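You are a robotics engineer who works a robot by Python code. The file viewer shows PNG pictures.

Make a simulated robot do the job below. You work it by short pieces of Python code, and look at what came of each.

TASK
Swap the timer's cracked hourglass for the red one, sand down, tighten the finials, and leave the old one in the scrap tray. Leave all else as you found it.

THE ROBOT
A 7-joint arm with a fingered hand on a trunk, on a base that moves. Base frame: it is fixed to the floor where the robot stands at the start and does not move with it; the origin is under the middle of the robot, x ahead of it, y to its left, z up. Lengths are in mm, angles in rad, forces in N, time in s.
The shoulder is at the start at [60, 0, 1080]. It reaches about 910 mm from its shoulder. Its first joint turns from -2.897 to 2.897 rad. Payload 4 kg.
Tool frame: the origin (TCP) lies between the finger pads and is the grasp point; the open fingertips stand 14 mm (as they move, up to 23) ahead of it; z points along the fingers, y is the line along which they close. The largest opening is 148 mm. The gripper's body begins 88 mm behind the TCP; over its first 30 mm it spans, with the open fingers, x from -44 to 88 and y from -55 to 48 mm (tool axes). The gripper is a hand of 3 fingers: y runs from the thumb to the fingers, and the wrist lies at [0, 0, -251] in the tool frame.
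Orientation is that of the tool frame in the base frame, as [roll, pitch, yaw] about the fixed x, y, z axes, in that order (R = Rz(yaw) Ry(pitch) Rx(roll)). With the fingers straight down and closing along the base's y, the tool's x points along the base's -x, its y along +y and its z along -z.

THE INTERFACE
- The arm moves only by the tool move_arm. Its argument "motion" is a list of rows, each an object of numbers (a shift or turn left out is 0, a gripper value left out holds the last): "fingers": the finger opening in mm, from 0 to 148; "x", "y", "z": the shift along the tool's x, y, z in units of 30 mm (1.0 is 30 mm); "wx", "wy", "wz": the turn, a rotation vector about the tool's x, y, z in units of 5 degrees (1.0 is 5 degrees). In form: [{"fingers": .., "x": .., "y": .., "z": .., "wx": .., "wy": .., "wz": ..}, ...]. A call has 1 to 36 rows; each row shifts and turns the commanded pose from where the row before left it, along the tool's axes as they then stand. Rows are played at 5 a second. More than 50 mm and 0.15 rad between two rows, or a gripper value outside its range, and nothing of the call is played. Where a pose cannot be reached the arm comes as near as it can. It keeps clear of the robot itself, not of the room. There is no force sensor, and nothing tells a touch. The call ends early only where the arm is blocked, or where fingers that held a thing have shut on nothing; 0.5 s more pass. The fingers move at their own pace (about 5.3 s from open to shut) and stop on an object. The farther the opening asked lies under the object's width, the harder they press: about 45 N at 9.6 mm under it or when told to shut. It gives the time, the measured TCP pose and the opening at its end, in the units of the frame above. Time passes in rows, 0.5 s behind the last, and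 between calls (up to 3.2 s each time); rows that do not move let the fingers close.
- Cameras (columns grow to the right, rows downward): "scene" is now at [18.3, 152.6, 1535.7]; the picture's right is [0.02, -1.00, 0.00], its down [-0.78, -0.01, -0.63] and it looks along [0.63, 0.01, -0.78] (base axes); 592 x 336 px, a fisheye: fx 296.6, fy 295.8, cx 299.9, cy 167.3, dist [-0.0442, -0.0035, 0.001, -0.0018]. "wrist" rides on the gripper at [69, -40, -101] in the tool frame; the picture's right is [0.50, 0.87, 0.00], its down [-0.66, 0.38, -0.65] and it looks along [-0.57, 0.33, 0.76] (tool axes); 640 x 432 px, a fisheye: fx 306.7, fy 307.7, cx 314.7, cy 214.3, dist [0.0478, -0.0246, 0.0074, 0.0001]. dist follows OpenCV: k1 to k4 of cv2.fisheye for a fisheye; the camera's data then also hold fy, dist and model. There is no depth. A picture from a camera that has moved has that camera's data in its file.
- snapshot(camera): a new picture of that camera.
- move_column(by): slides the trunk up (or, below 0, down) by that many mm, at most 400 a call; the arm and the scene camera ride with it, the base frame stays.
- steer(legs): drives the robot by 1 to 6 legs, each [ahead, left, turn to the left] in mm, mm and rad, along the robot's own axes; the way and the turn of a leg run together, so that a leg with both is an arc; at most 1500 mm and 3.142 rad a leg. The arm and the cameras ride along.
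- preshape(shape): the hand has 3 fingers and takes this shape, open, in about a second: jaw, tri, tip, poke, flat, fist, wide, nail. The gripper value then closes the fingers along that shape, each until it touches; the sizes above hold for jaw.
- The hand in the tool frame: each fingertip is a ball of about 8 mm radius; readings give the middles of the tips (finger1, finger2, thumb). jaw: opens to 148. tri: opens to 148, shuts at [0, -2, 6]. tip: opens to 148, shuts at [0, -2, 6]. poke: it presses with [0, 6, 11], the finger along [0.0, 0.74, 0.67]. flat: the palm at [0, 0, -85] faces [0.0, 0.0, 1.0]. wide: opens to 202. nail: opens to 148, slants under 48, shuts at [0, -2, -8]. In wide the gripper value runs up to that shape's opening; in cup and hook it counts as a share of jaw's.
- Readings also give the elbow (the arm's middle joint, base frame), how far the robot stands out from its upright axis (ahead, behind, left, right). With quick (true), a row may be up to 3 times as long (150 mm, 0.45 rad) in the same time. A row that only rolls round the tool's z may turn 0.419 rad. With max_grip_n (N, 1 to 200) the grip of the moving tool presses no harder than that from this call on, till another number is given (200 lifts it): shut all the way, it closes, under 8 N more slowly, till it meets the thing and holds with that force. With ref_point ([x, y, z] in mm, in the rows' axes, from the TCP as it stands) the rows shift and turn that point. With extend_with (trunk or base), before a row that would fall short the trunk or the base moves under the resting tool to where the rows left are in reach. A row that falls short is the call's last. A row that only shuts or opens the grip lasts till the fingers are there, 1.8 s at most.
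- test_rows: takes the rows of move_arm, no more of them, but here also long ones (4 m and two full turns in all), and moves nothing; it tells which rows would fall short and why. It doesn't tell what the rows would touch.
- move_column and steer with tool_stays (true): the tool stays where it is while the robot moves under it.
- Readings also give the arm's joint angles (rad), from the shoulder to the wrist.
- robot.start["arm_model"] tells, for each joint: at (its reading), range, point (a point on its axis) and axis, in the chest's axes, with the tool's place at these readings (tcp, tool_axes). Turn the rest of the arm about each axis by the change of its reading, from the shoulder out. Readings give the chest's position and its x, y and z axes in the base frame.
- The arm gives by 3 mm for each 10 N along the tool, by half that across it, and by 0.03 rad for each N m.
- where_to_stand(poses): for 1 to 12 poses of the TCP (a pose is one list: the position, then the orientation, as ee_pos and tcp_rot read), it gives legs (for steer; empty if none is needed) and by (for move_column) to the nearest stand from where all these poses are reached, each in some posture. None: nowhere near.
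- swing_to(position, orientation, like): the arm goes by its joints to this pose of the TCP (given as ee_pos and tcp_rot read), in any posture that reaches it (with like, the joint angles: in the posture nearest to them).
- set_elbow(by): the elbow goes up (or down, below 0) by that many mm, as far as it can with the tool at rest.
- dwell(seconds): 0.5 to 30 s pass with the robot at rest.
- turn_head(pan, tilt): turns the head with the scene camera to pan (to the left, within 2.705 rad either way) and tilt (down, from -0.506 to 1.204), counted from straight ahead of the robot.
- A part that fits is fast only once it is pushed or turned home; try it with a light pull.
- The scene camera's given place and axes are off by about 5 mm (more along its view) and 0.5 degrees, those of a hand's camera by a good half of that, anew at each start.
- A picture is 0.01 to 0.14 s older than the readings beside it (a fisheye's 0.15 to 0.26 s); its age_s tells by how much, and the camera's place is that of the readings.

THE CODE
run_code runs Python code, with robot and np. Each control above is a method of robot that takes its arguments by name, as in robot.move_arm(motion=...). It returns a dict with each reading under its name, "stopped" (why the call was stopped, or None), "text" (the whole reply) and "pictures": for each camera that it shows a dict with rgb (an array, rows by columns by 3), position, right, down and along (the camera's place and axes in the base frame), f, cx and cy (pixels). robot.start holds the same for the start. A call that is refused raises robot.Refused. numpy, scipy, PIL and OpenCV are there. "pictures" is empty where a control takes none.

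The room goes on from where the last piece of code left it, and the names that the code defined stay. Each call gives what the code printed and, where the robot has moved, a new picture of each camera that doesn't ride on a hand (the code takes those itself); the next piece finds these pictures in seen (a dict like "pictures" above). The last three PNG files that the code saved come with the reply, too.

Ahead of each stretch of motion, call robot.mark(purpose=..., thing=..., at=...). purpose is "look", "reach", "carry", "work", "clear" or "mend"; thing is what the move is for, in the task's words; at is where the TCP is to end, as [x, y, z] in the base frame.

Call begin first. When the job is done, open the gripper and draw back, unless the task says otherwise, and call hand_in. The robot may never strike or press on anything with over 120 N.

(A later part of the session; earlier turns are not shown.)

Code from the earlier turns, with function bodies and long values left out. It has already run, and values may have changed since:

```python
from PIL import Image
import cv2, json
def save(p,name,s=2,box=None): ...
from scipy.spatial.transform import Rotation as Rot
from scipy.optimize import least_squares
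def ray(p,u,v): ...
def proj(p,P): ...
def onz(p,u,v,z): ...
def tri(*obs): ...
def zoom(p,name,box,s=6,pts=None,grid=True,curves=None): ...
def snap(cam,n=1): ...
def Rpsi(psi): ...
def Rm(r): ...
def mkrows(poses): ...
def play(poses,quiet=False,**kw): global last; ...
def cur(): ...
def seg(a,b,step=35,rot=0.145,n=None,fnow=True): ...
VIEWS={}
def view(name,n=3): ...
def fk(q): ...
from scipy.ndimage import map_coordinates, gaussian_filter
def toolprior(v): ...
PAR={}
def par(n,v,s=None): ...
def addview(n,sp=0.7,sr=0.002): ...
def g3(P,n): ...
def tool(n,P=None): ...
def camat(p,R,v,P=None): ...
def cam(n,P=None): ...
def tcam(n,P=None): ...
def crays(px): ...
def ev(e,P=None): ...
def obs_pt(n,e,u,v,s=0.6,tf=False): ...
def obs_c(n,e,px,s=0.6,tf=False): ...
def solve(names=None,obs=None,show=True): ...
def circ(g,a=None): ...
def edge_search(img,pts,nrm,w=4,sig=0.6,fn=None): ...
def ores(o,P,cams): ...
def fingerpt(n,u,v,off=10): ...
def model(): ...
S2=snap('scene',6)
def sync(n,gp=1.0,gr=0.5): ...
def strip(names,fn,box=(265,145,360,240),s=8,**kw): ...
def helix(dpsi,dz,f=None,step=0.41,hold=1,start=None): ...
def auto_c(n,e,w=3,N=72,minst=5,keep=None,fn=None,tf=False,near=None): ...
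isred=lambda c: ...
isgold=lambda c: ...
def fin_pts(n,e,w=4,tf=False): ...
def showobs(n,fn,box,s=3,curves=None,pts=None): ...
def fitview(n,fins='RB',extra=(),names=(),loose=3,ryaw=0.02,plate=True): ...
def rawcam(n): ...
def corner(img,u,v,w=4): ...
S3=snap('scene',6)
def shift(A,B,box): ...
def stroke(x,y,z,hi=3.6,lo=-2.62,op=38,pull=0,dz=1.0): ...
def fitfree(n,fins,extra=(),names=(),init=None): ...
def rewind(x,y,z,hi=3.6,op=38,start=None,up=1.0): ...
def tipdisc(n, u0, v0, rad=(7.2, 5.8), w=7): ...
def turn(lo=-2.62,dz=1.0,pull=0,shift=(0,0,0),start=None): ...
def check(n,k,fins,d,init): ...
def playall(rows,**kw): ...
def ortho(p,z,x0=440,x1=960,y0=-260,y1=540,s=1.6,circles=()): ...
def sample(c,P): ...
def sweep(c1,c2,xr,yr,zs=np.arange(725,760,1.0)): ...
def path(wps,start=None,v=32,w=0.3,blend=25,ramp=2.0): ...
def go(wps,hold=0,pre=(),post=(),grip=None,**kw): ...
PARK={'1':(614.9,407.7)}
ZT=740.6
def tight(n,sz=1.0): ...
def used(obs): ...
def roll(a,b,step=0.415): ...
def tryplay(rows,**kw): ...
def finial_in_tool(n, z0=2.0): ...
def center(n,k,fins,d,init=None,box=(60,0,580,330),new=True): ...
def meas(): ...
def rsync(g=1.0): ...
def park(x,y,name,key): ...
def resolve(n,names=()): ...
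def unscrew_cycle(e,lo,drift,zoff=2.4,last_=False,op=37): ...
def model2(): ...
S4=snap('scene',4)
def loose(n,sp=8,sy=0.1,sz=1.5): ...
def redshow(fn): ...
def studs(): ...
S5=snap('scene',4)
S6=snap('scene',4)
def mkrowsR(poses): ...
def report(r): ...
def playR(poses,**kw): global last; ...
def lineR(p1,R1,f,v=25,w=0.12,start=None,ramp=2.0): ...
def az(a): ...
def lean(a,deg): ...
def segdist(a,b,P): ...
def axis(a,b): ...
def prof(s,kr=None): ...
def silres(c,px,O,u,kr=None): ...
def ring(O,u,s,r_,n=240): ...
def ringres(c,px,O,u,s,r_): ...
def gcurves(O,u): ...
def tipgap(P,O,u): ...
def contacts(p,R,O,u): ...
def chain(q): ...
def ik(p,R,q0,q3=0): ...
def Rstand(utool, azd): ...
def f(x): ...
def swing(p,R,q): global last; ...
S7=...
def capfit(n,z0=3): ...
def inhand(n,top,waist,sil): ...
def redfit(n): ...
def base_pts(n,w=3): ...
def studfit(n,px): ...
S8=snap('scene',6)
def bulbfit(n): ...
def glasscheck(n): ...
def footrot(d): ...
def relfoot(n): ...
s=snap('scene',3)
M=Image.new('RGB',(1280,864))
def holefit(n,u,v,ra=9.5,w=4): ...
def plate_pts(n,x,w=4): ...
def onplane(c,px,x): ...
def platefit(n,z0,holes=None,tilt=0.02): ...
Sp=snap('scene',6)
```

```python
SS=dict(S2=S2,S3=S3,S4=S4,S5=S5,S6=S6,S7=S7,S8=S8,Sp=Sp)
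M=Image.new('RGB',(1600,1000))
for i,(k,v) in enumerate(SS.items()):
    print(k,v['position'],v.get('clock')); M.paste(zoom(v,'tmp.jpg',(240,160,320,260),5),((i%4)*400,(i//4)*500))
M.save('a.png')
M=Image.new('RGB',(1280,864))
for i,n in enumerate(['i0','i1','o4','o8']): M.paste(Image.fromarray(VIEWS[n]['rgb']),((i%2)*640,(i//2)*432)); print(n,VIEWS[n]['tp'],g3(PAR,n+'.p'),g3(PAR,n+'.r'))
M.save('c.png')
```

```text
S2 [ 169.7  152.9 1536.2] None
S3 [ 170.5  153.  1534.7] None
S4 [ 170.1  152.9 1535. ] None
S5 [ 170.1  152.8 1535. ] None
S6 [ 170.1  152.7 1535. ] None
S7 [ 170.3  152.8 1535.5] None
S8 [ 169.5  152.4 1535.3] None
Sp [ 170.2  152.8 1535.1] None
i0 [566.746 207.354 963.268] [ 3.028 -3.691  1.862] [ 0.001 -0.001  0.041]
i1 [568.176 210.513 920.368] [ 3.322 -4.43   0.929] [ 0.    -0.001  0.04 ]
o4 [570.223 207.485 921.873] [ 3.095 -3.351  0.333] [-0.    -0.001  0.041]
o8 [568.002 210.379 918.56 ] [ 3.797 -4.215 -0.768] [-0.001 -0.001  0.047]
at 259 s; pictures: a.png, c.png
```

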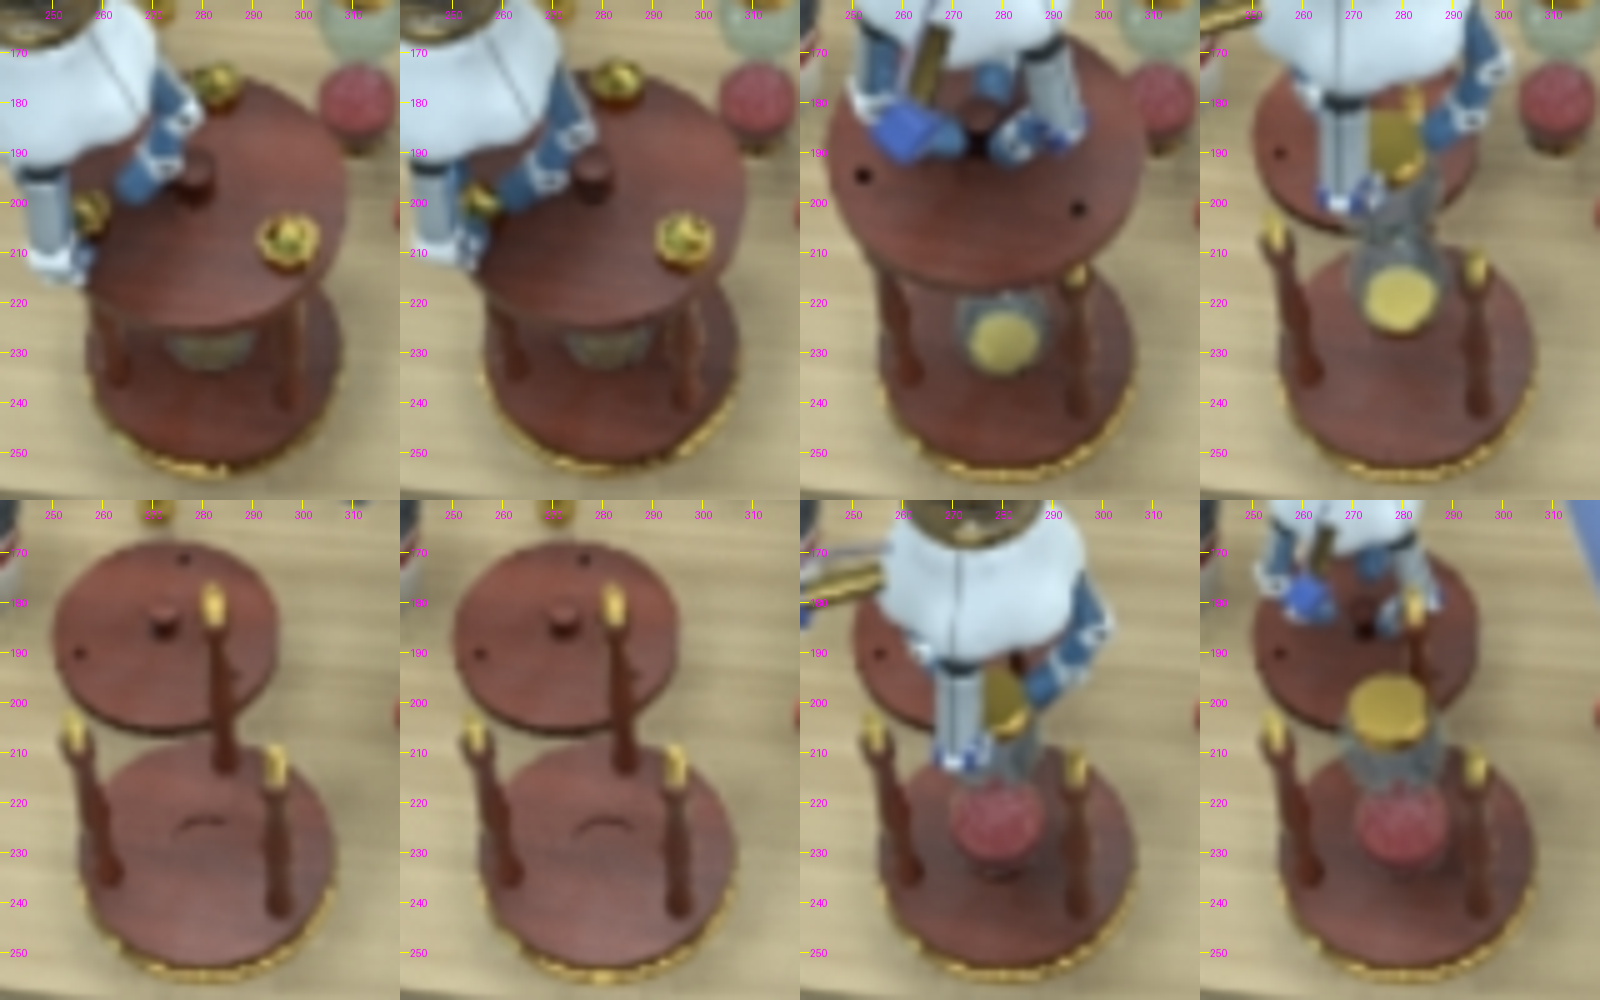

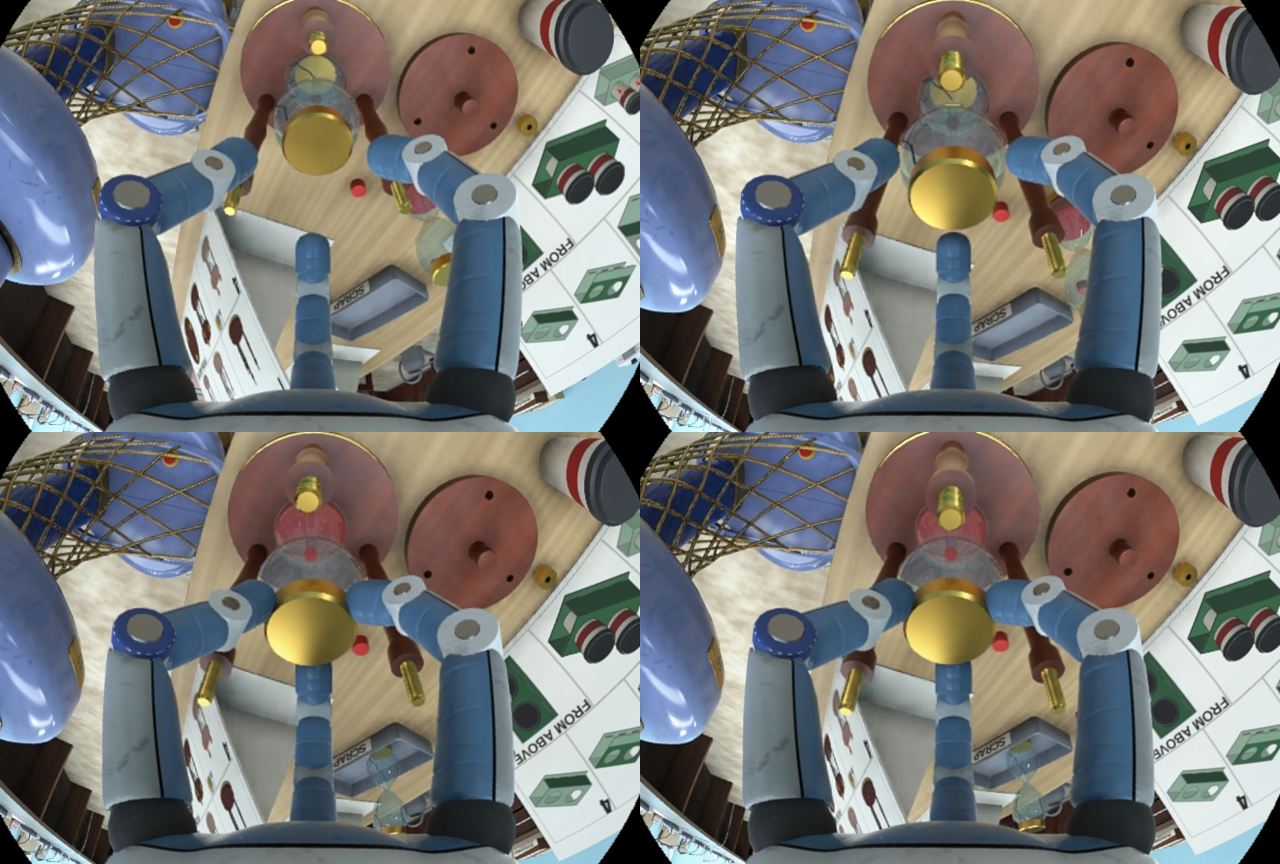

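```python
for A in (S4,S5,S6):
    print([shift(A,Sp,b) for b in [(252,236,312,258),(195,208,230,242)]], [shift(A,Sp,b) for b in [(249,200,259,216),(290,206,302,218)]] if A is not S4 else '')
robot.mark(purpose='carry',thing="timer's top plate",at=[568.5,209,945])
r=go([[732.6,243.3,995,0.685,0],[568.7,209.3,995,0.675,0],[568.7,209.3,975,0.675,0]],hold=1,blend=30)
view('p2');addview('p2'); x,H=platefit('p2',16,[(195,124),(426,121)]); print(VIEWS['p2']['tp'])
M=Image.new('RGB',(1280,864))
for i,n in enumerate(['h0','p2','h2']): M.paste(Image.fromarray(VIEWS[n]['rgb']),((i%2)*640,(i//2)*432))
M.save('a.png')
```

```text
[(array([0.03, 0.22]), 0.985), (array([0.09, 0.03]), 0.992)] 
[(array([ 0.08, -0.16]), 0.976), (array([ 0.02, -0.03]), 0.987)] [(array([-0.03,  0.02]), 0.995), (array([-0.16,  0.16]), 0.967)]
[(array([ 0.08, -0.39]), 0.94), (array([ 0.06, -0.02]), 0.993)] [(array([0.02, 0.04]), 0.998), (array([-0.27, -0.07]), 0.947)]
t 262.6 cmd [568.7 209.3 975. ] psi 0.68 err [-1.7  2.5 -1. ] rot [-0.005 -0.    -0.005] w 17.0 q7 -0.262 stop None
p2 [ 0.79 -1.08 16.87] [-0.01  -0.001] 96 rms 0.25  | r 56.68 ang -1.5719 d 8.80 | r 56.66 ang 0.5246 d 8.84
[567.897 211.598 974.973]
at 263 s; pictures: scene, a.png
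```

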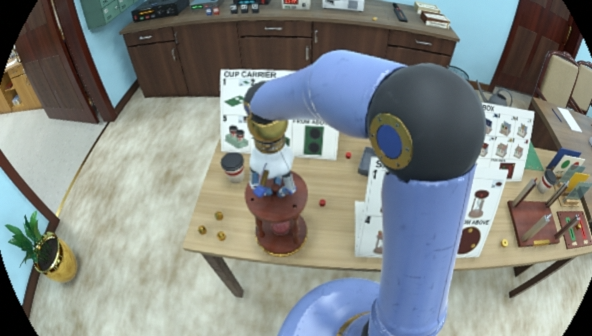

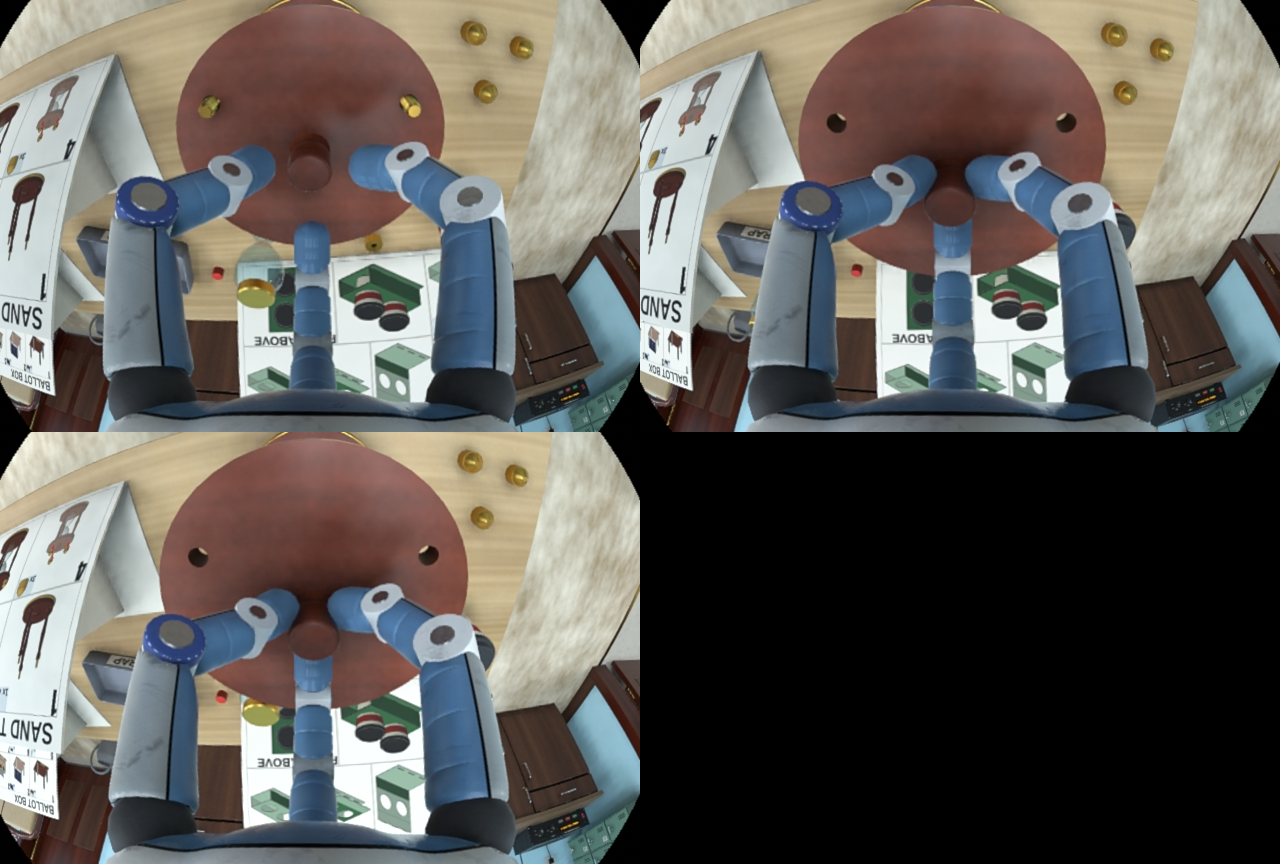

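```python
def gray(n): return cv2.cvtColor(VIEWS[n]['rgb'],cv2.COLOR_RGB2GRAY)
mask=np.zeros((432,640),np.uint8); cv2.circle(mask,(315,214),320,255,-1)
cv2.ellipse(mask,(313,140),(168,148),0,0,360,0,-1)
for poly in [[(95,170),(210,170),(212,432),(90,432)],[(410,170),(520,170),(530,432),(410,432)],[(225,230),(345,230),(348,432),(278,432),(278,345),(225,345)],[(90,380),(530,380),(530,432),(90,432)],[(70,215),(120,215),(120,340),(70,340)]]:
    cv2.fillPoly(mask,[np.array(poly)],0)
def track(n0,n,P):
    c0=rawcam(n0);c=rawcam(n); G=[]
    for u,v in P:
        o,d=ray(c0,u,v); s=min((ZT-o[2])/d[2],500) if d[2]<0 else 500; G.append(proj(c,o+s*d)[0])
    G=np.array(G,np.float32); kw=dict(winSize=(15,15),maxLevel=2,criteria=(3,50,1e-3),flags=cv2.OPTFLOW_USE_INITIAL_FLOW)
    hp=lambda g:np.clip(128+110*(np.log(g+8.)-gaussian_filter(np.log(g+8.),5)),0,255).astype(np.uint8)
    a=hp(gray(n0));b=hp(gray(n))
    Q,st,_=cv2.calcOpticalFlowPyrLK(a,b,P.astype(np.float32),G.copy(),**kw); B,st2,_=cv2.calcOpticalFlowPyrLK(b,a,Q,P.astype(np.float32).copy(),**kw)
    ok=(st.ravel()==1)&(np.linalg.norm(B-P,axis=1)<0.2); return Q.astype(float),ok
from scipy.sparse import lil_matrix
def bundle(n0,ns,mask,table=lambda P:np.zeros(len(P),bool)):
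    P=cv2.goodFeaturesToTrack(gray(n0),220,0.004,7,mask=mask).reshape(-1,2).astype(float); T=[track(n0,n,P) for n in ns]
    keep=sum(t[1].astype(int) for t in T)>=2; P=P[keep]; T=[(q[keep],o[keep]) for q,o in T]
    c0=cam(n0); D=np.array([ray(c0,*p)[1] for p in P]); o=c0['position']; p0,R0_=tool(n0); v0=VIEWS[n0]; Rw=R0_@v0['tR'].T
    def pose(n,x): v=VIEWS[n]; return p0+Rw@(v['tp']-v0['tp'])+x[:3],Rot.from_rotvec(x[3:]*1e-3).as_matrix()@Rw@v['tR']
    m=len(ns);N=len(P)
    def f(x):
        X=o+D*(1000/x[6*m:])[:,None]; out=[]
        for i,n in enumerate(ns): out.append(((proj(camat(*pose(n,x[6*i:6*i+6]),VIEWS[n]),X)-T[i][0])*T[i][1][:,None]).ravel()/0.15)
        return np.concatenate(out+[(x[:6*m].reshape(m,6)/[1,1,1,5,5,5]).ravel()])
    S=lil_matrix((2*N*m+6*m,6*m+N))
    for i in range(m):
        S[2*N*i:2*N*(i+1),6*i:6*i+6]=1
        for j in range(N): S[2*N*i+2*j:2*N*i+2*j+2,6*m+j]=1
    for j in range(6*m): S[2*N*m+j,j]=1
    x=np.r_[np.zeros(6*m),np.clip(1000*D[:,2]/(ZT-o[2]),1.5,5)]
    for loss,fs in (('soft_l1',5),('cauchy',1.5)):
        s=least_squares(f,x,loss=loss,f_scale=fs,max_nfev=40); x=s.x
    for i,n in enumerate(ns):
        p,R=pose(n,x[6*i:6*i+6]); v=VIEWS[n]; e=Rot.from_matrix(R@v['tR'].T).as_rotvec()
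        for j in range(3): PAR[n+'.p%d'%j]=p[j]-v['tp'][j]; PAR[n+'.r%d'%j]=e[j]
        rr=np.linalg.norm(s.fun[2*N*i:2*N*(i+1)].reshape(-1,2),axis=1)[T[i][1]]*.15
        print(n,'n',T[i][1].sum(),'med %.2f'%np.median(rr),'tool',p,'offs',g3(PAR,n+'.p'),e)
    return P,o+D*(1000/x[6*m:])[:,None]
P_,X_=bundle('h0',['h1','h2','p2'],mask)
def plateworld(n,holes,z0=16,t=0.005):
    x,H=platefit(n,z0,holes,t); p,R=tool(n); Rr=Rot.from_rotvec([x[3],x[4],0]).as_matrix(); c=p+R@x[:3]; print('   centre-model',c-ev('Px,Py,zt'),'normal',-R@Rr[:,2])
    if H:
        E=[p+R@(x[:3]+Rr@np.r_[h[:2],0]) for h in H]; e=[E[0]-ev('Rx,Ry,zt'),E[1]-ev('Lx,Ly,zt')]; a=lambda d:np.arctan2(d[1],d[0])
        print('   holeR',e[0],'holeL',e[1],'yaw',a(E[1]-E[0])-a(ev('Lx-Rx,Ly-Ry')))
    return c-ev('Px,Py,zt')
plateworld('h0',None,43);plateworld('h1',None);plateworld('h2',[(198,125),(428,123)]);plateworld('p2',[(196,123),(426,122)])
showobs('p2','a.png',(130,0,550,280),3.5,[circ(ev(e)) for e in ['Px,Py,z0,r0','Px,Py,zbt,rbt','Lx,Ly,zu,4','Rx,Ry,zu,4']],pts=X_)
showobs('h0','b.png',(130,0,550,280),3.5,[circ(ev(e)) for e in ['Px,Py,z0,r0','Px,Py,zbt,rbt','Lx,Ly,zu,4','Rx,Ry,zu,4']],pts=X_)
```

```text
h1 n 122 med 0.12 tool [572.78  203.203 941.753] offs [ 3.843 -4.348 -3.63 ] [0.    0.    0.037]
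h2 n 139 med 0.10 tool [573.411 202.88  989.278] offs [ 4.116 -4.877 -3.418] [-0.002  0.001  0.037]
p2 n 152 med 0.12 tool [572.788 207.288 973.745] offs [ 4.891 -4.31  -1.228] [-0.001 -0.001  0.037]
h0 [-0.31 -1.41 42.96] [0.007 0.001] 98 rms 0.18 
   centre-model [0.074 0.063 0.032] normal [0.002 0.002 1.   ]
h1 [ 1.07  0.   16.37] [-0.002 -0.003] 95 rms 0.26 
   centre-model [ 0.019 -1.504 -2.152] normal [-0.007 -0.003  1.   ]
h2 [ 1.11  0.09 16.19] [-0.001 -0.008] 92 rms 0.15  | r 56.69 ang -1.5767 d 8.80 | r 56.65 ang 0.5227 d 8.85
   centre-model [ 0.676 -1.765 45.545] normal [-0.011  0.003  1.   ]
   holeR [ 0.963 -2.325 45.339] holeL [ 0.533 -1.813 45.138] yaw 0.005023741753248601
p2 [ 0.78 -1.05 16.85] [-0.009 -0.001] 96 rms 0.25  | r 56.70 ang -1.5711 d 8.80 | r 56.69 ang 0.5262 d 8.67
   centre-model [-0.408  1.423 29.355] normal [-0.008 -0.002  1.   ]
   holeR [ 0.136  0.656 29.022] holeL [-0.987  1.241 29.267] yaw 0.012112135817584857
at 263 s; pictures: a.png, b.png
```

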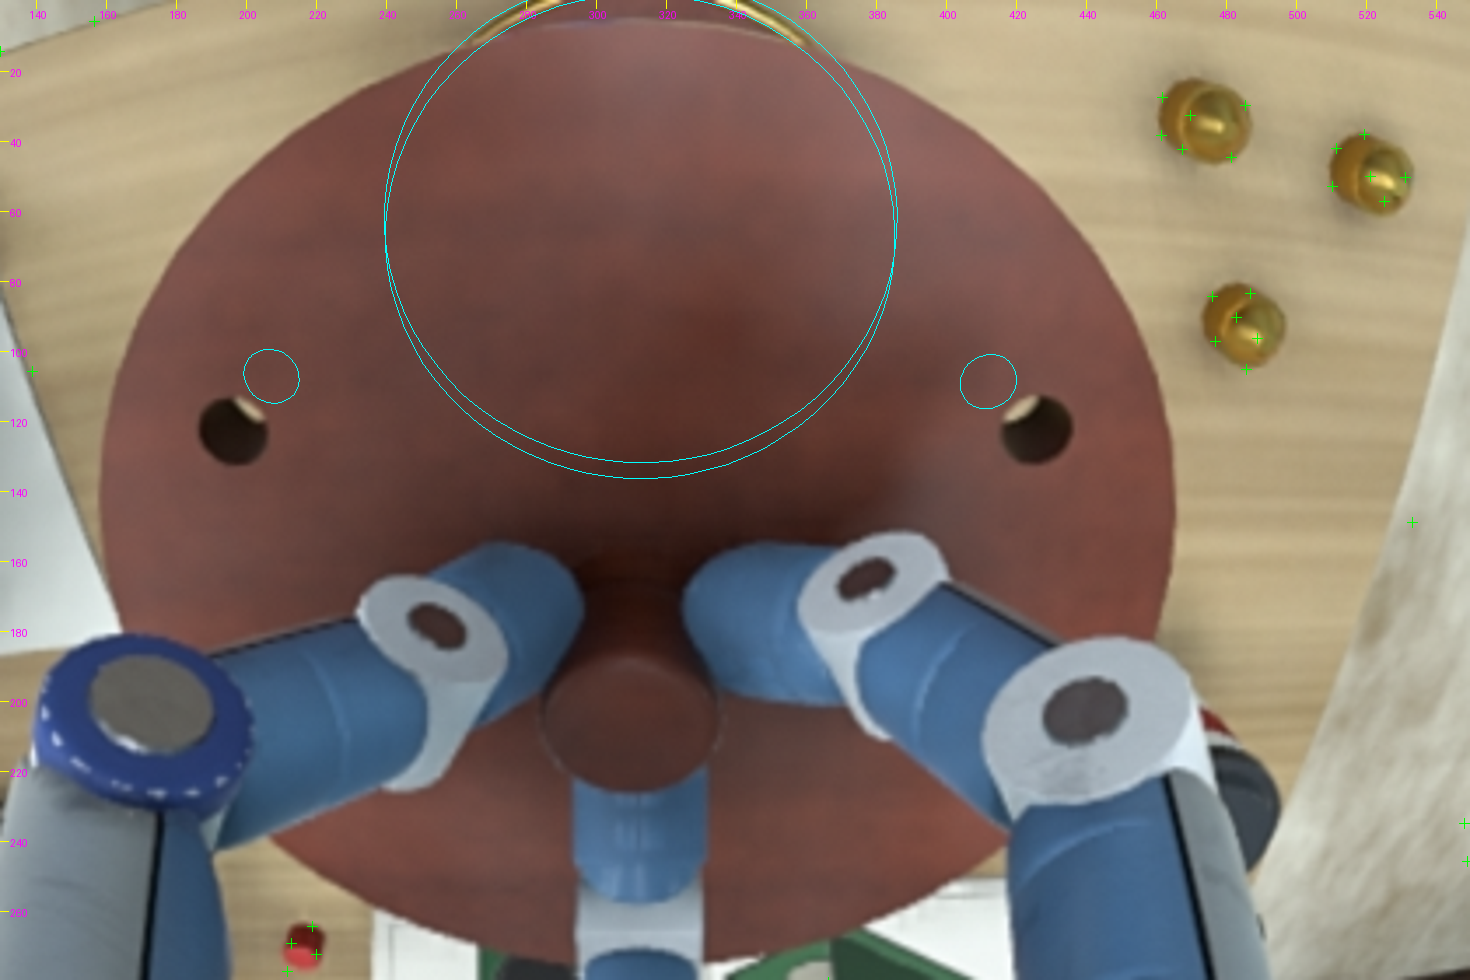

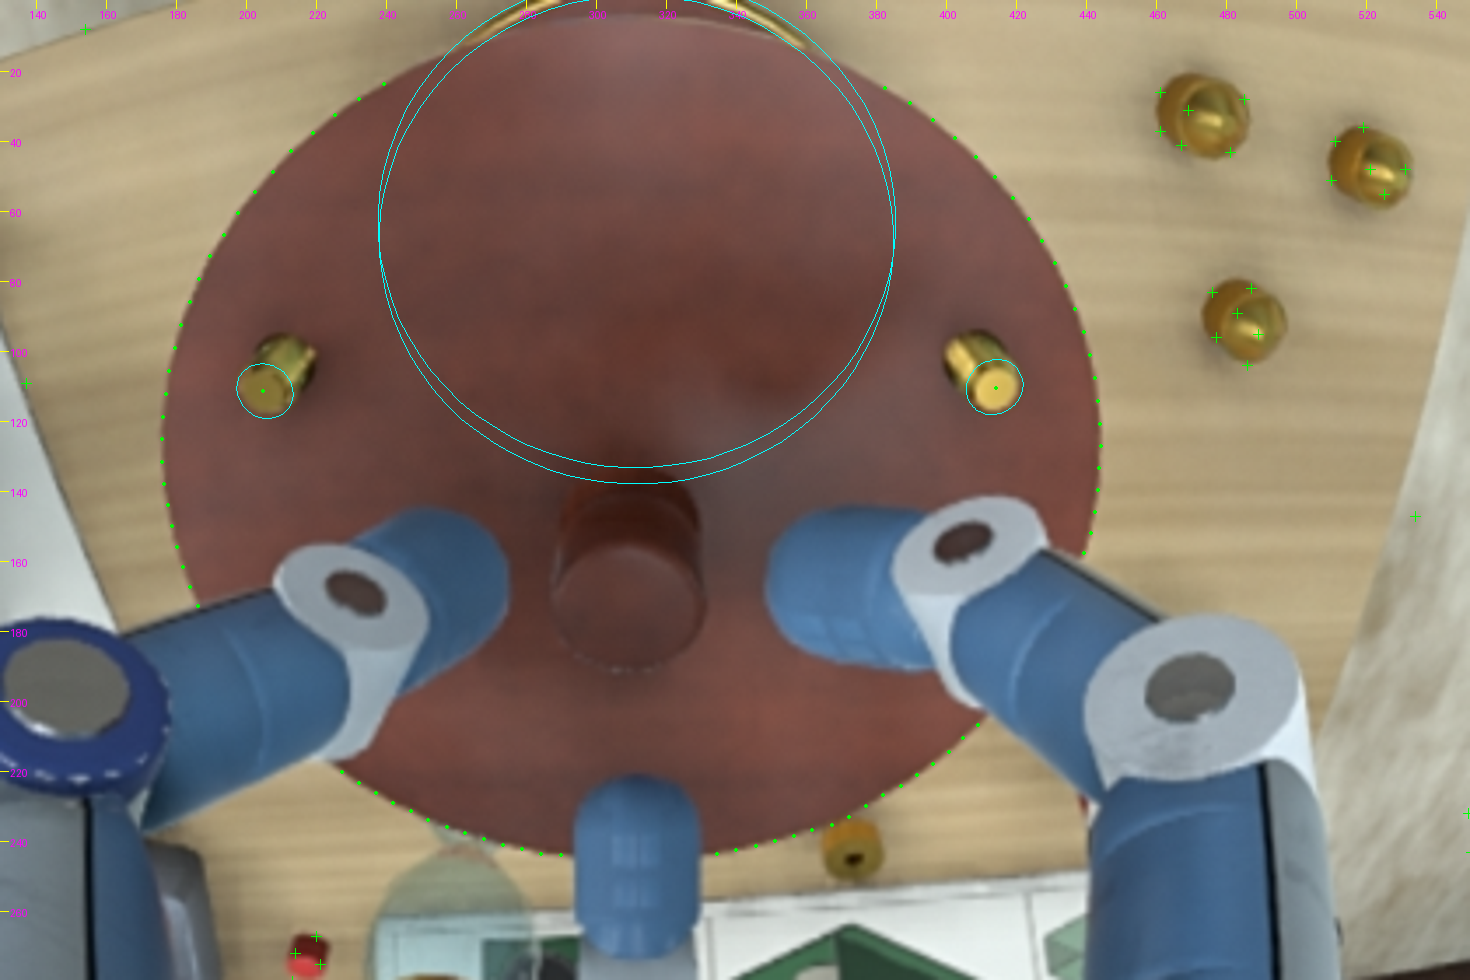

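```python
def rimfit(n):
    c=cam(n); im=c['rgb'].astype(float); G=im[...,0]+im[...,1]; rs=np.arange(68,82,.05); out=[]
    a0=np.arctan2(c['position'][1]-PAR['Py'],c['position'][0]-PAR['Px'])
    for sg in (-1,1):
        prof=[];A=[]
        for a in a0+sg*np.radians(np.arange(10,45,.5)):
            uv=proj(c,np.c_[PAR['Px']+rs*np.cos(a),PAR['Py']+rs*np.sin(a),0*rs+748.7]); m=uv[len(rs)//2]
            lim=5+((m[0]-312)/48)**2*8
            if m[1]<1.5 or m[1]>lim-2: continue
            prof.append(map_coordinates(G,uv[:,::-1].T,order=3,mode='nearest'));A.append(a)
        if not prof: out.append(None); continue
        pr=np.mean(prof,0); k=np.argmax(pr*((rs>71)&(rs<78.0))); out.append((np.mean(A),rs[k],len(A)))
    return out
RR={n:rimfit(n) for n in ['h0','h1','h2','p2']}
for n,o in RR.items():
    print(n,o,np.linalg.solve([[np.cos(q[0]),np.sin(q[0])] for q in o],[q[1]-b[1] for q,b in zip(o,RR['h0'])]))
k=(P_[:,0]>455)&(P_[:,0]<535)&(P_[:,1]<110); print(X_[k][:,2])
```

```text
h0 [(np.float64(2.4840882338681003), np.float64(73.54999999999968), 25), (np.float64(3.526922461934712), np.float64(74.09999999999965), 26)] [-0.  0.]
h1 [(np.float64(2.4652552353156962), np.float64(73.44999999999969), 31), (np.float64(3.5211794327722665), np.float64(73.99999999999966), 23)] [ 0.114 -0.017]
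h2 [(np.float64(2.396883974879628), np.float64(73.3999999999997), 29), (np.float64(3.5880711893657566), np.float64(74.39999999999964), 22)] [-0.149 -0.383]
p2 [(np.float64(2.481786575818739), np.float64(73.49999999999969), 26), (np.float64(3.550800742665266), np.float64(73.99999999999966), 25)] [0.093 0.038]
[742.123 730.879 736.812 724.921 725.821 718.249 727.78  736.459 716.224 732.606 725.389 731.166 738.408 723.749 725.563 721.936 714.991 718.837]
at 263 s; pictures: none, as the robot has not moved
```

```python
o0=cam('h0')['position']; XL=o0+(X_-o0)*0.925; PL=P_.copy()
def locate(n):
    Q,ok=track('h0',n,PL); v=VIEWS[n]; x0=np.r_[g3(PAR,'h0.p'),g3(PAR,'h0.r')*1e3]
    f=lambda x:np.r_[((proj(camat(v['tp']+x[:3],Rot.from_rotvec(x[3:]*1e-3).as_matrix()@v['tR'],v),XL[ok])-Q[ok])/.15).ravel(),(x-x0)/[3,3,3,8,8,8]]
    x=least_squares(f,x0,loss='soft_l1',f_scale=4).x; s=least_squares(f,x,loss='cauchy',f_scale=1.5); x=s.x
    for j in range(3): PAR[n+'.p%d'%j]=x[j]; PAR[n+'.r%d'%j]=x[3+j]*1e-3
    print(n,ok.sum(),'med',np.median(np.abs(s.fun)).round(2),'tool',tool(n)[0],'offs',x)
locate('h1');plateworld('h1',None);locate('p2');plateworld('p2',[(196,123),(426,122)])
a=cur(); b=a+[0.35,-1.7,-4.5,0.011,0]
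play([a+(b-a)*[.8,.8,.5,.8,1],b])
view('p3');addview('p3');locate('p3');plateworld('p3',[(196,123),(426,122)])
showobs('p3','a.png',(170,70,460,160),5,[circ(ev(e)) for e in ['Lx,Ly,zu,4','Rx,Ry,zu,4']])
```

```text
h1 122 med 0.45 tool [572.739 203.503 943.87 ] offs [ 3.802 -4.047 -1.512 -0.108 -0.155 36.893]
h1 [ 1.07  0.   16.37] [-0.002 -0.003] 95 rms 0.26 
   centre-model [-0.018 -1.206 -0.034] normal [-0.008 -0.002  1.   ]
p2 152 med 0.45 tool [572.782 207.258 973.508] offs [ 4.885 -4.34  -1.465 -0.876 -0.895 36.656]
p2 [ 0.78 -1.05 16.85] [-0.009 -0.001] 96 rms 0.25  | r 56.70 ang -1.5711 d 8.80 | r 56.69 ang 0.5262 d 8.67
   centre-model [-0.413  1.392 29.118] normal [-0.008 -0.002  1.   ]
   holeR [ 0.131  0.626 28.783] holeL [-0.99   1.211 29.027] yaw 0.012090554714834445
t 263.4 cmd [569.05 207.6  970.5 ] psi 0.69 err [-0.15  1.9  -0.9 ] rot [0.002 0.001 0.   ] w 17.0 q7 -0.267 stop None
p3 150 med 0.31 tool [572.609 205.308 968.654] offs [ 3.951 -3.259 -1.312  0.999 -1.17  35.159]
p3 [ 0.76 -1.05 16.82] [-0.009  0.001] 92 rms 0.31  | r 56.67 ang -1.5695 d 8.79 | r 56.59 ang 0.5207 d 9.05
   centre-model [-0.609 -0.44  24.298] normal [-0.005 -0.009  1.   ]
   holeR [-0.49  -0.848 23.728] holeL [-1.01  -0.661 24.678] yaw 0.005516730785990465
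at 263 s; pictures: scene, a.png
```

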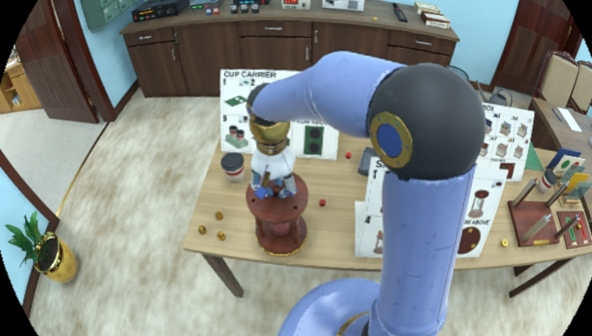

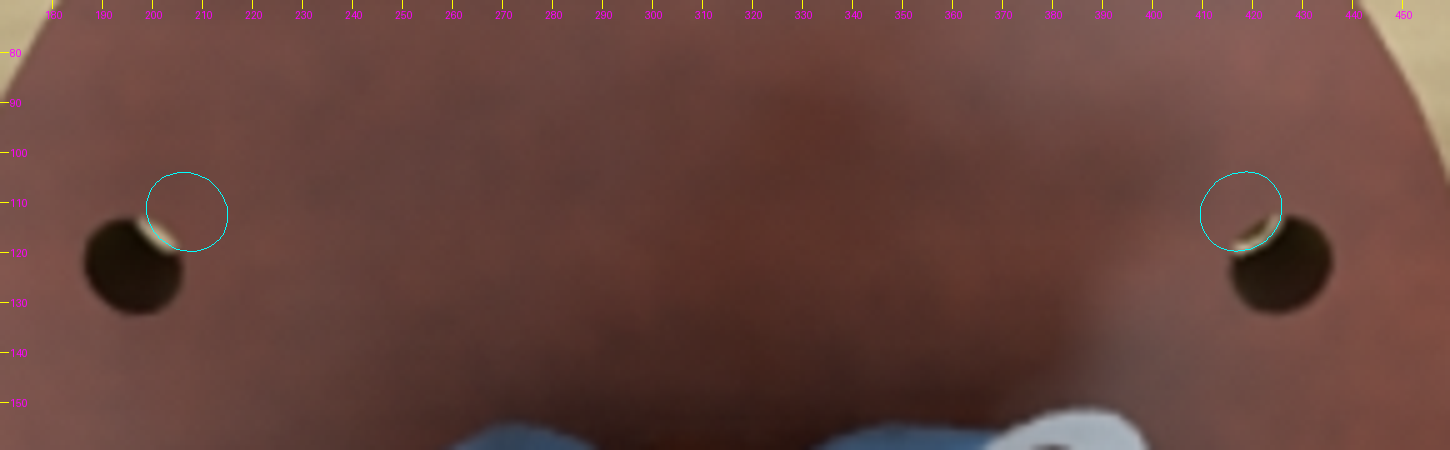

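```python
a=cur()
play([a+[0.6,0.1,-1,0.002,0],a+[0.65,0.1,-3.5,0.002,0],a+[0.7,0.1,-6.5,0.002,0]])
view('p4');addview('p4');locate('p4');plateworld('p4',[(196,123),(426,122)])
showobs('p4','a.png',(150,0,480,280),4.5,[circ(ev(e)) for e in ['Lx,Ly,zu,4','Rx,Ry,zu,4']])
```

```text
t 264.3 cmd [569.75 207.7  964.  ] psi 0.69 err [0.55 0.5  0.  ] rot [0.002 0.001 0.002] w 17.1 q7 -0.265 stop None
p4 143 med 0.35 tool [573.248 204.522 963.932] offs [ 3.312 -3.319 -0.275 -0.561 -0.512 37.111]
p4 [ 0.85 -0.95 16.81] [-0.015  0.008] 95 rms 0.32  | r 56.65 ang -1.5585 d 9.00 | r 56.55 ang 0.5327 d 9.03
   centre-model [ 0.018 -1.126 19.584] normal [-0.002 -0.017  1.   ]
   holeR [-0.249 -1.208 18.763] holeL [ 0.153 -1.174 20.421] yaw -0.004020401503524118
at 264 s; pictures: scene, a.png
```

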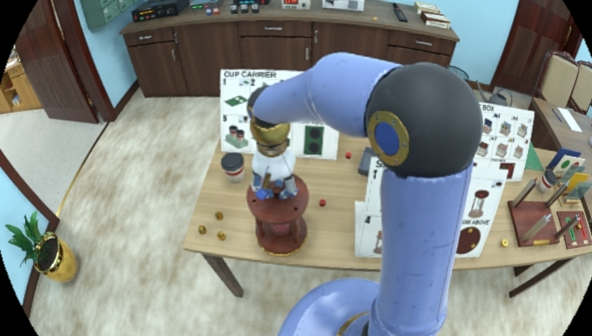

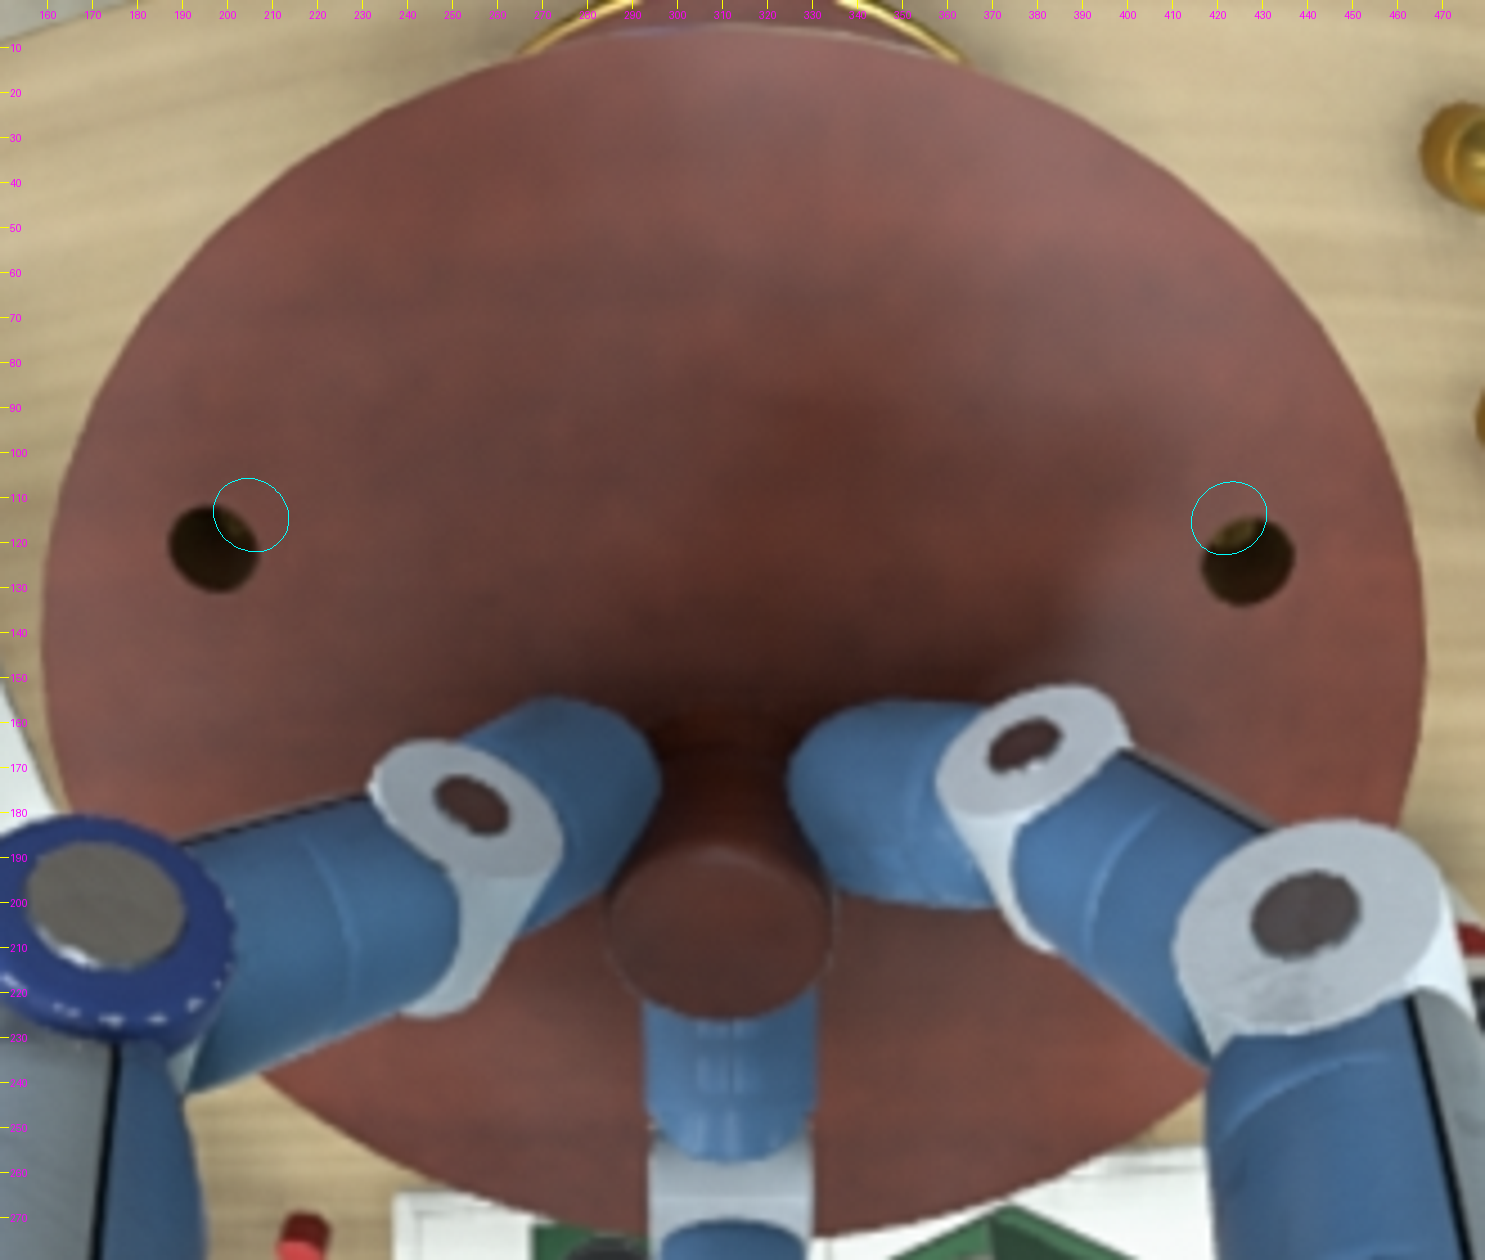

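```python
a=cur()
play([a+[0,0.6,-d,0,0] for d in (3,7,11,15,18,20.3)])
view('p5');addview('p5');locate('p5');plateworld('p5',None)
showobs('p5','a.png',(150,0,480,280),4.5,[circ(ev(e)) for e in ['Lx,Ly,zu,4','Rx,Ry,zu,4']])
M=Image.new('RGB',(1450,700))
for i,n in enumerate(['h1','p5']): M.paste(zoom(tcam(n),'tmp.jpg',(170,95,460,165),5),(0,350*i))
M.save('b.png')
```

```text
t 265.9 cmd [569.75 208.3  943.7 ] psi 0.69 err [-0.85  0.6   1.1 ] rot [0.001 0.    0.002] w 17.1 q7 -0.251 stop None
p5 107 med 0.54 tool [574.12  205.612 943.975] offs [ 4.347 -3.579 -1.076  0.548 -1.639 37.152]
p5 [ 0.88 -1.42 16.88] [-0.004  0.005] 95 rms 0.30 
   centre-model [ 0.585 -0.381 -0.443] normal [ 0.002 -0.007  1.   ]
at 266 s; pictures: scene, a.png, b.png
```

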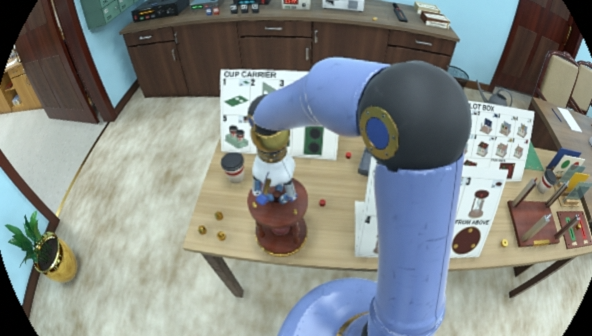

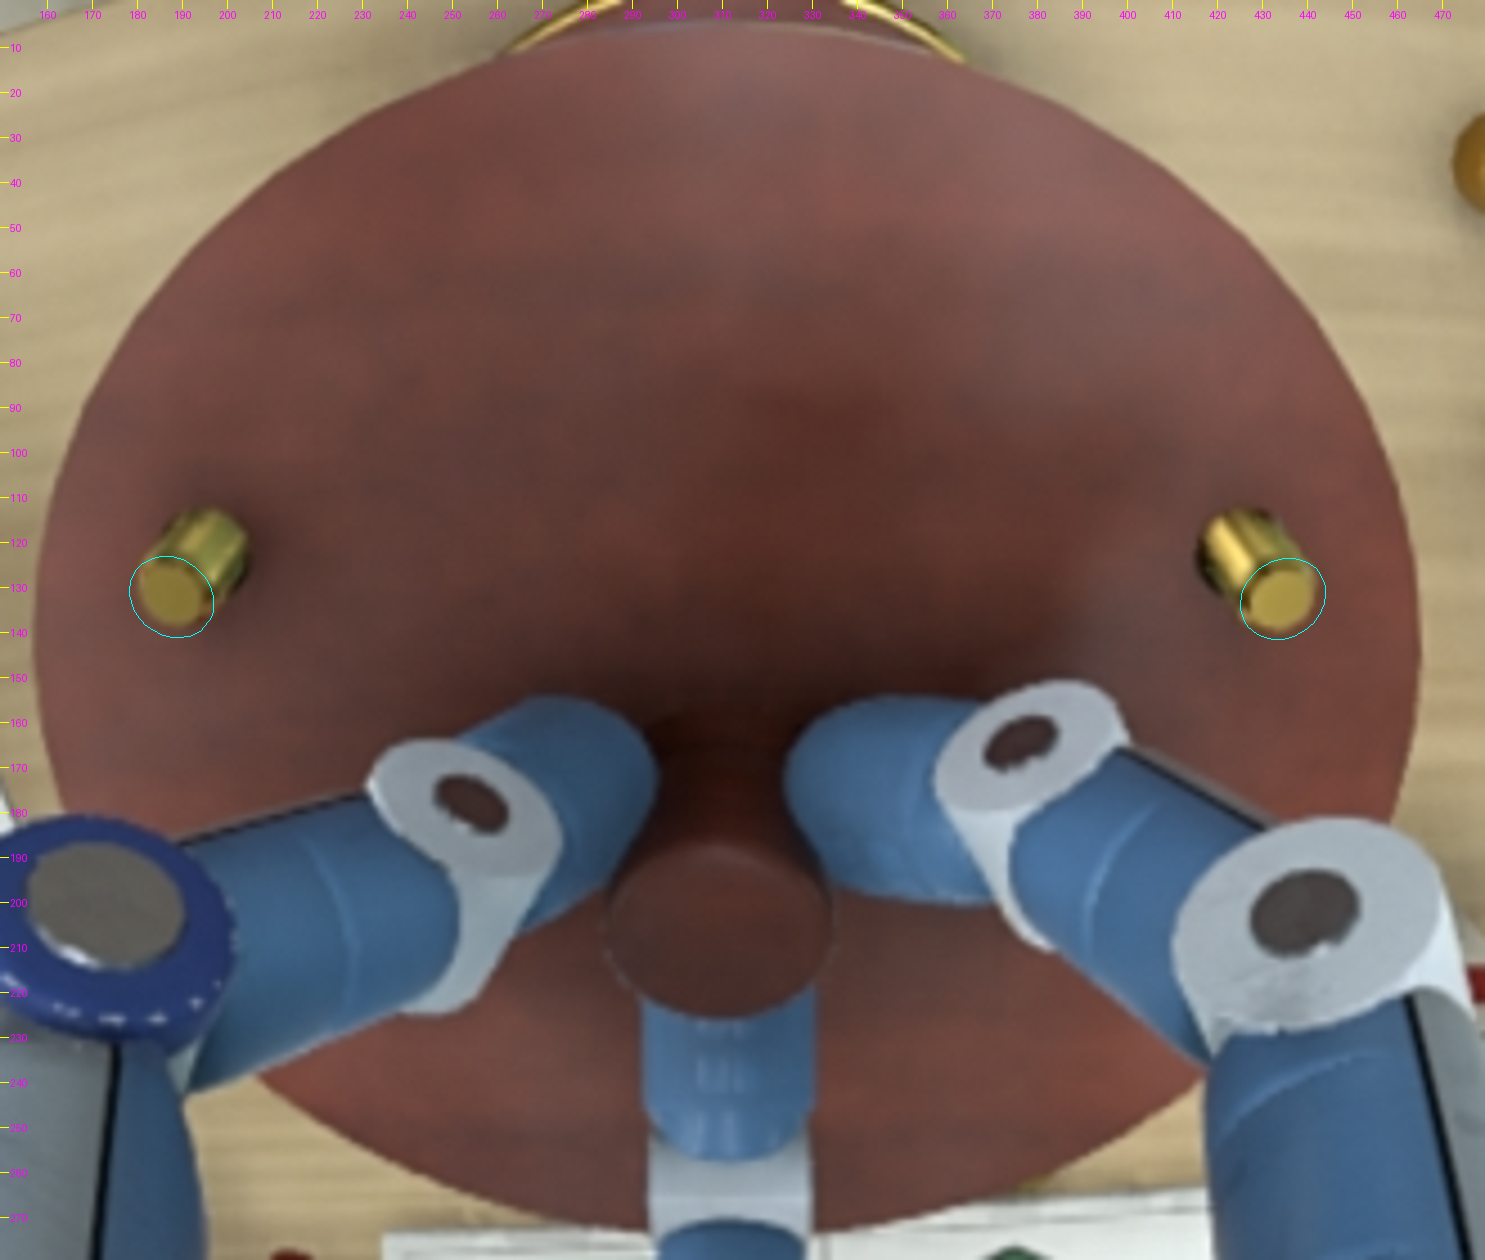

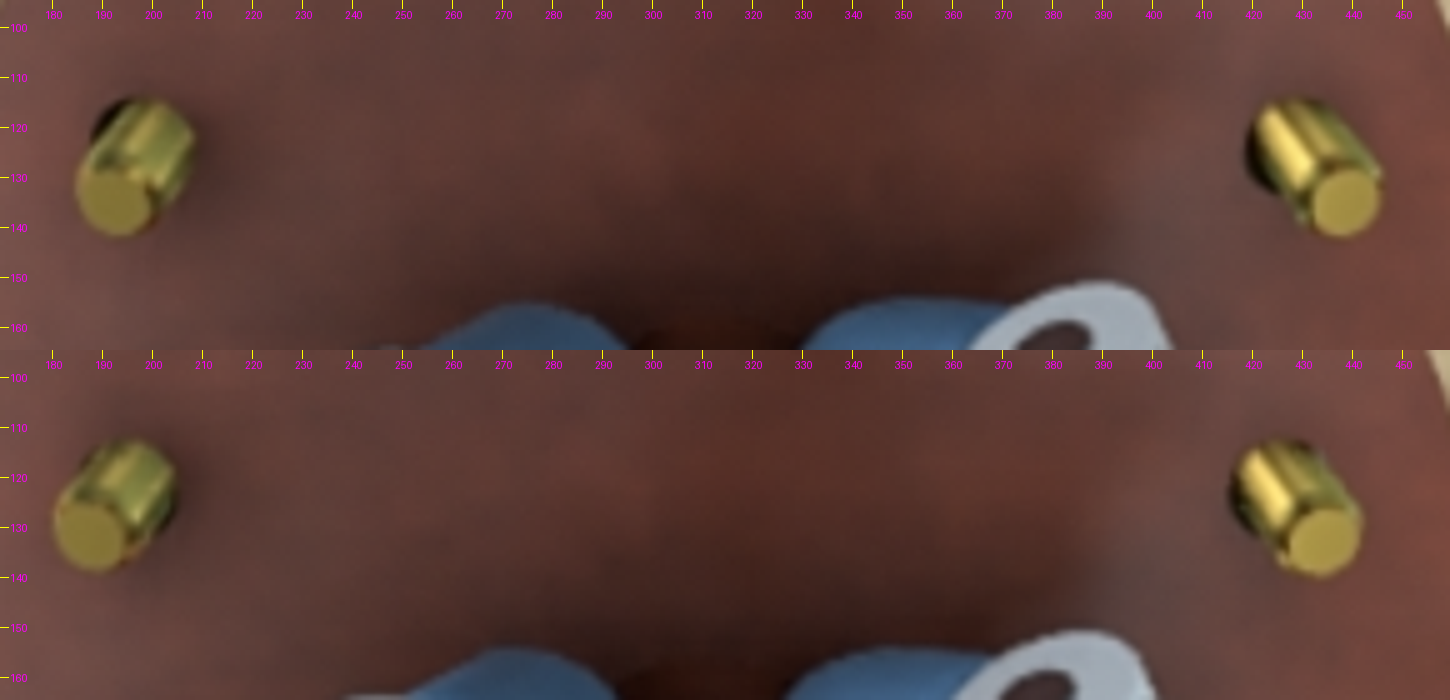

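```python
robot.mark(purpose='clear',thing="timer's top plate",at=[569,209,985])
a=cur(); play([np.r_[a[:4],34]])
view('p6');addview('p6');locate('p6');plateworld('p6',None)
x,y=PARK['1']
robot.mark(purpose='reach',thing='first finial',at=[x,y,756.5])
r=go([[a[0],a[1],988,a[3],42],[x,y-5,988,0.7,42],[x,y,860,0.7,42],[x,y,775,0.7,42]],hold=1)
view('q0');addview('q0'); print(VIEWS['q0']['tp'])
zoom(cam('q0'),'a.png',(230,110,400,260),7,pts=[[x,y,ZT+24.5]],curves=[circ([x,y,ZT+14.9,12.5]),circ([x,y,ZT,12.5])])
strip(['pk2','pk2b','pk3'],'b.png',s=5)
```

```text
t 267.1 cmd [569.75 208.3  943.7 ] psi 0.69 err [-0.75  0.5   0.6 ] rot [ 0.002 -0.     0.002] w 35.1 q7 -0.253 stop None
p6 107 med 0.52 tool [574.233 205.621 942.974] offs [ 4.29  -3.378 -1.579 -0.485 -0.792 37.411]
p6 [ 0.97 -1.44 16.28] [ 0.003 -0.001] 99 rms 0.31 
   centre-model [ 0.61  -0.328 -0.841] normal [0.001 0.002 1.   ]
t 270.9 cmd [614.9 407.7 775. ] psi 0.70 err [-0.1 -1.2  0.1] rot [-0.002  0.003 -0.002] w 42.9 q7 0.075 stop None
[615.063 406.763 775.478]
at 271 s; pictures: scene, a.png, b.png
```

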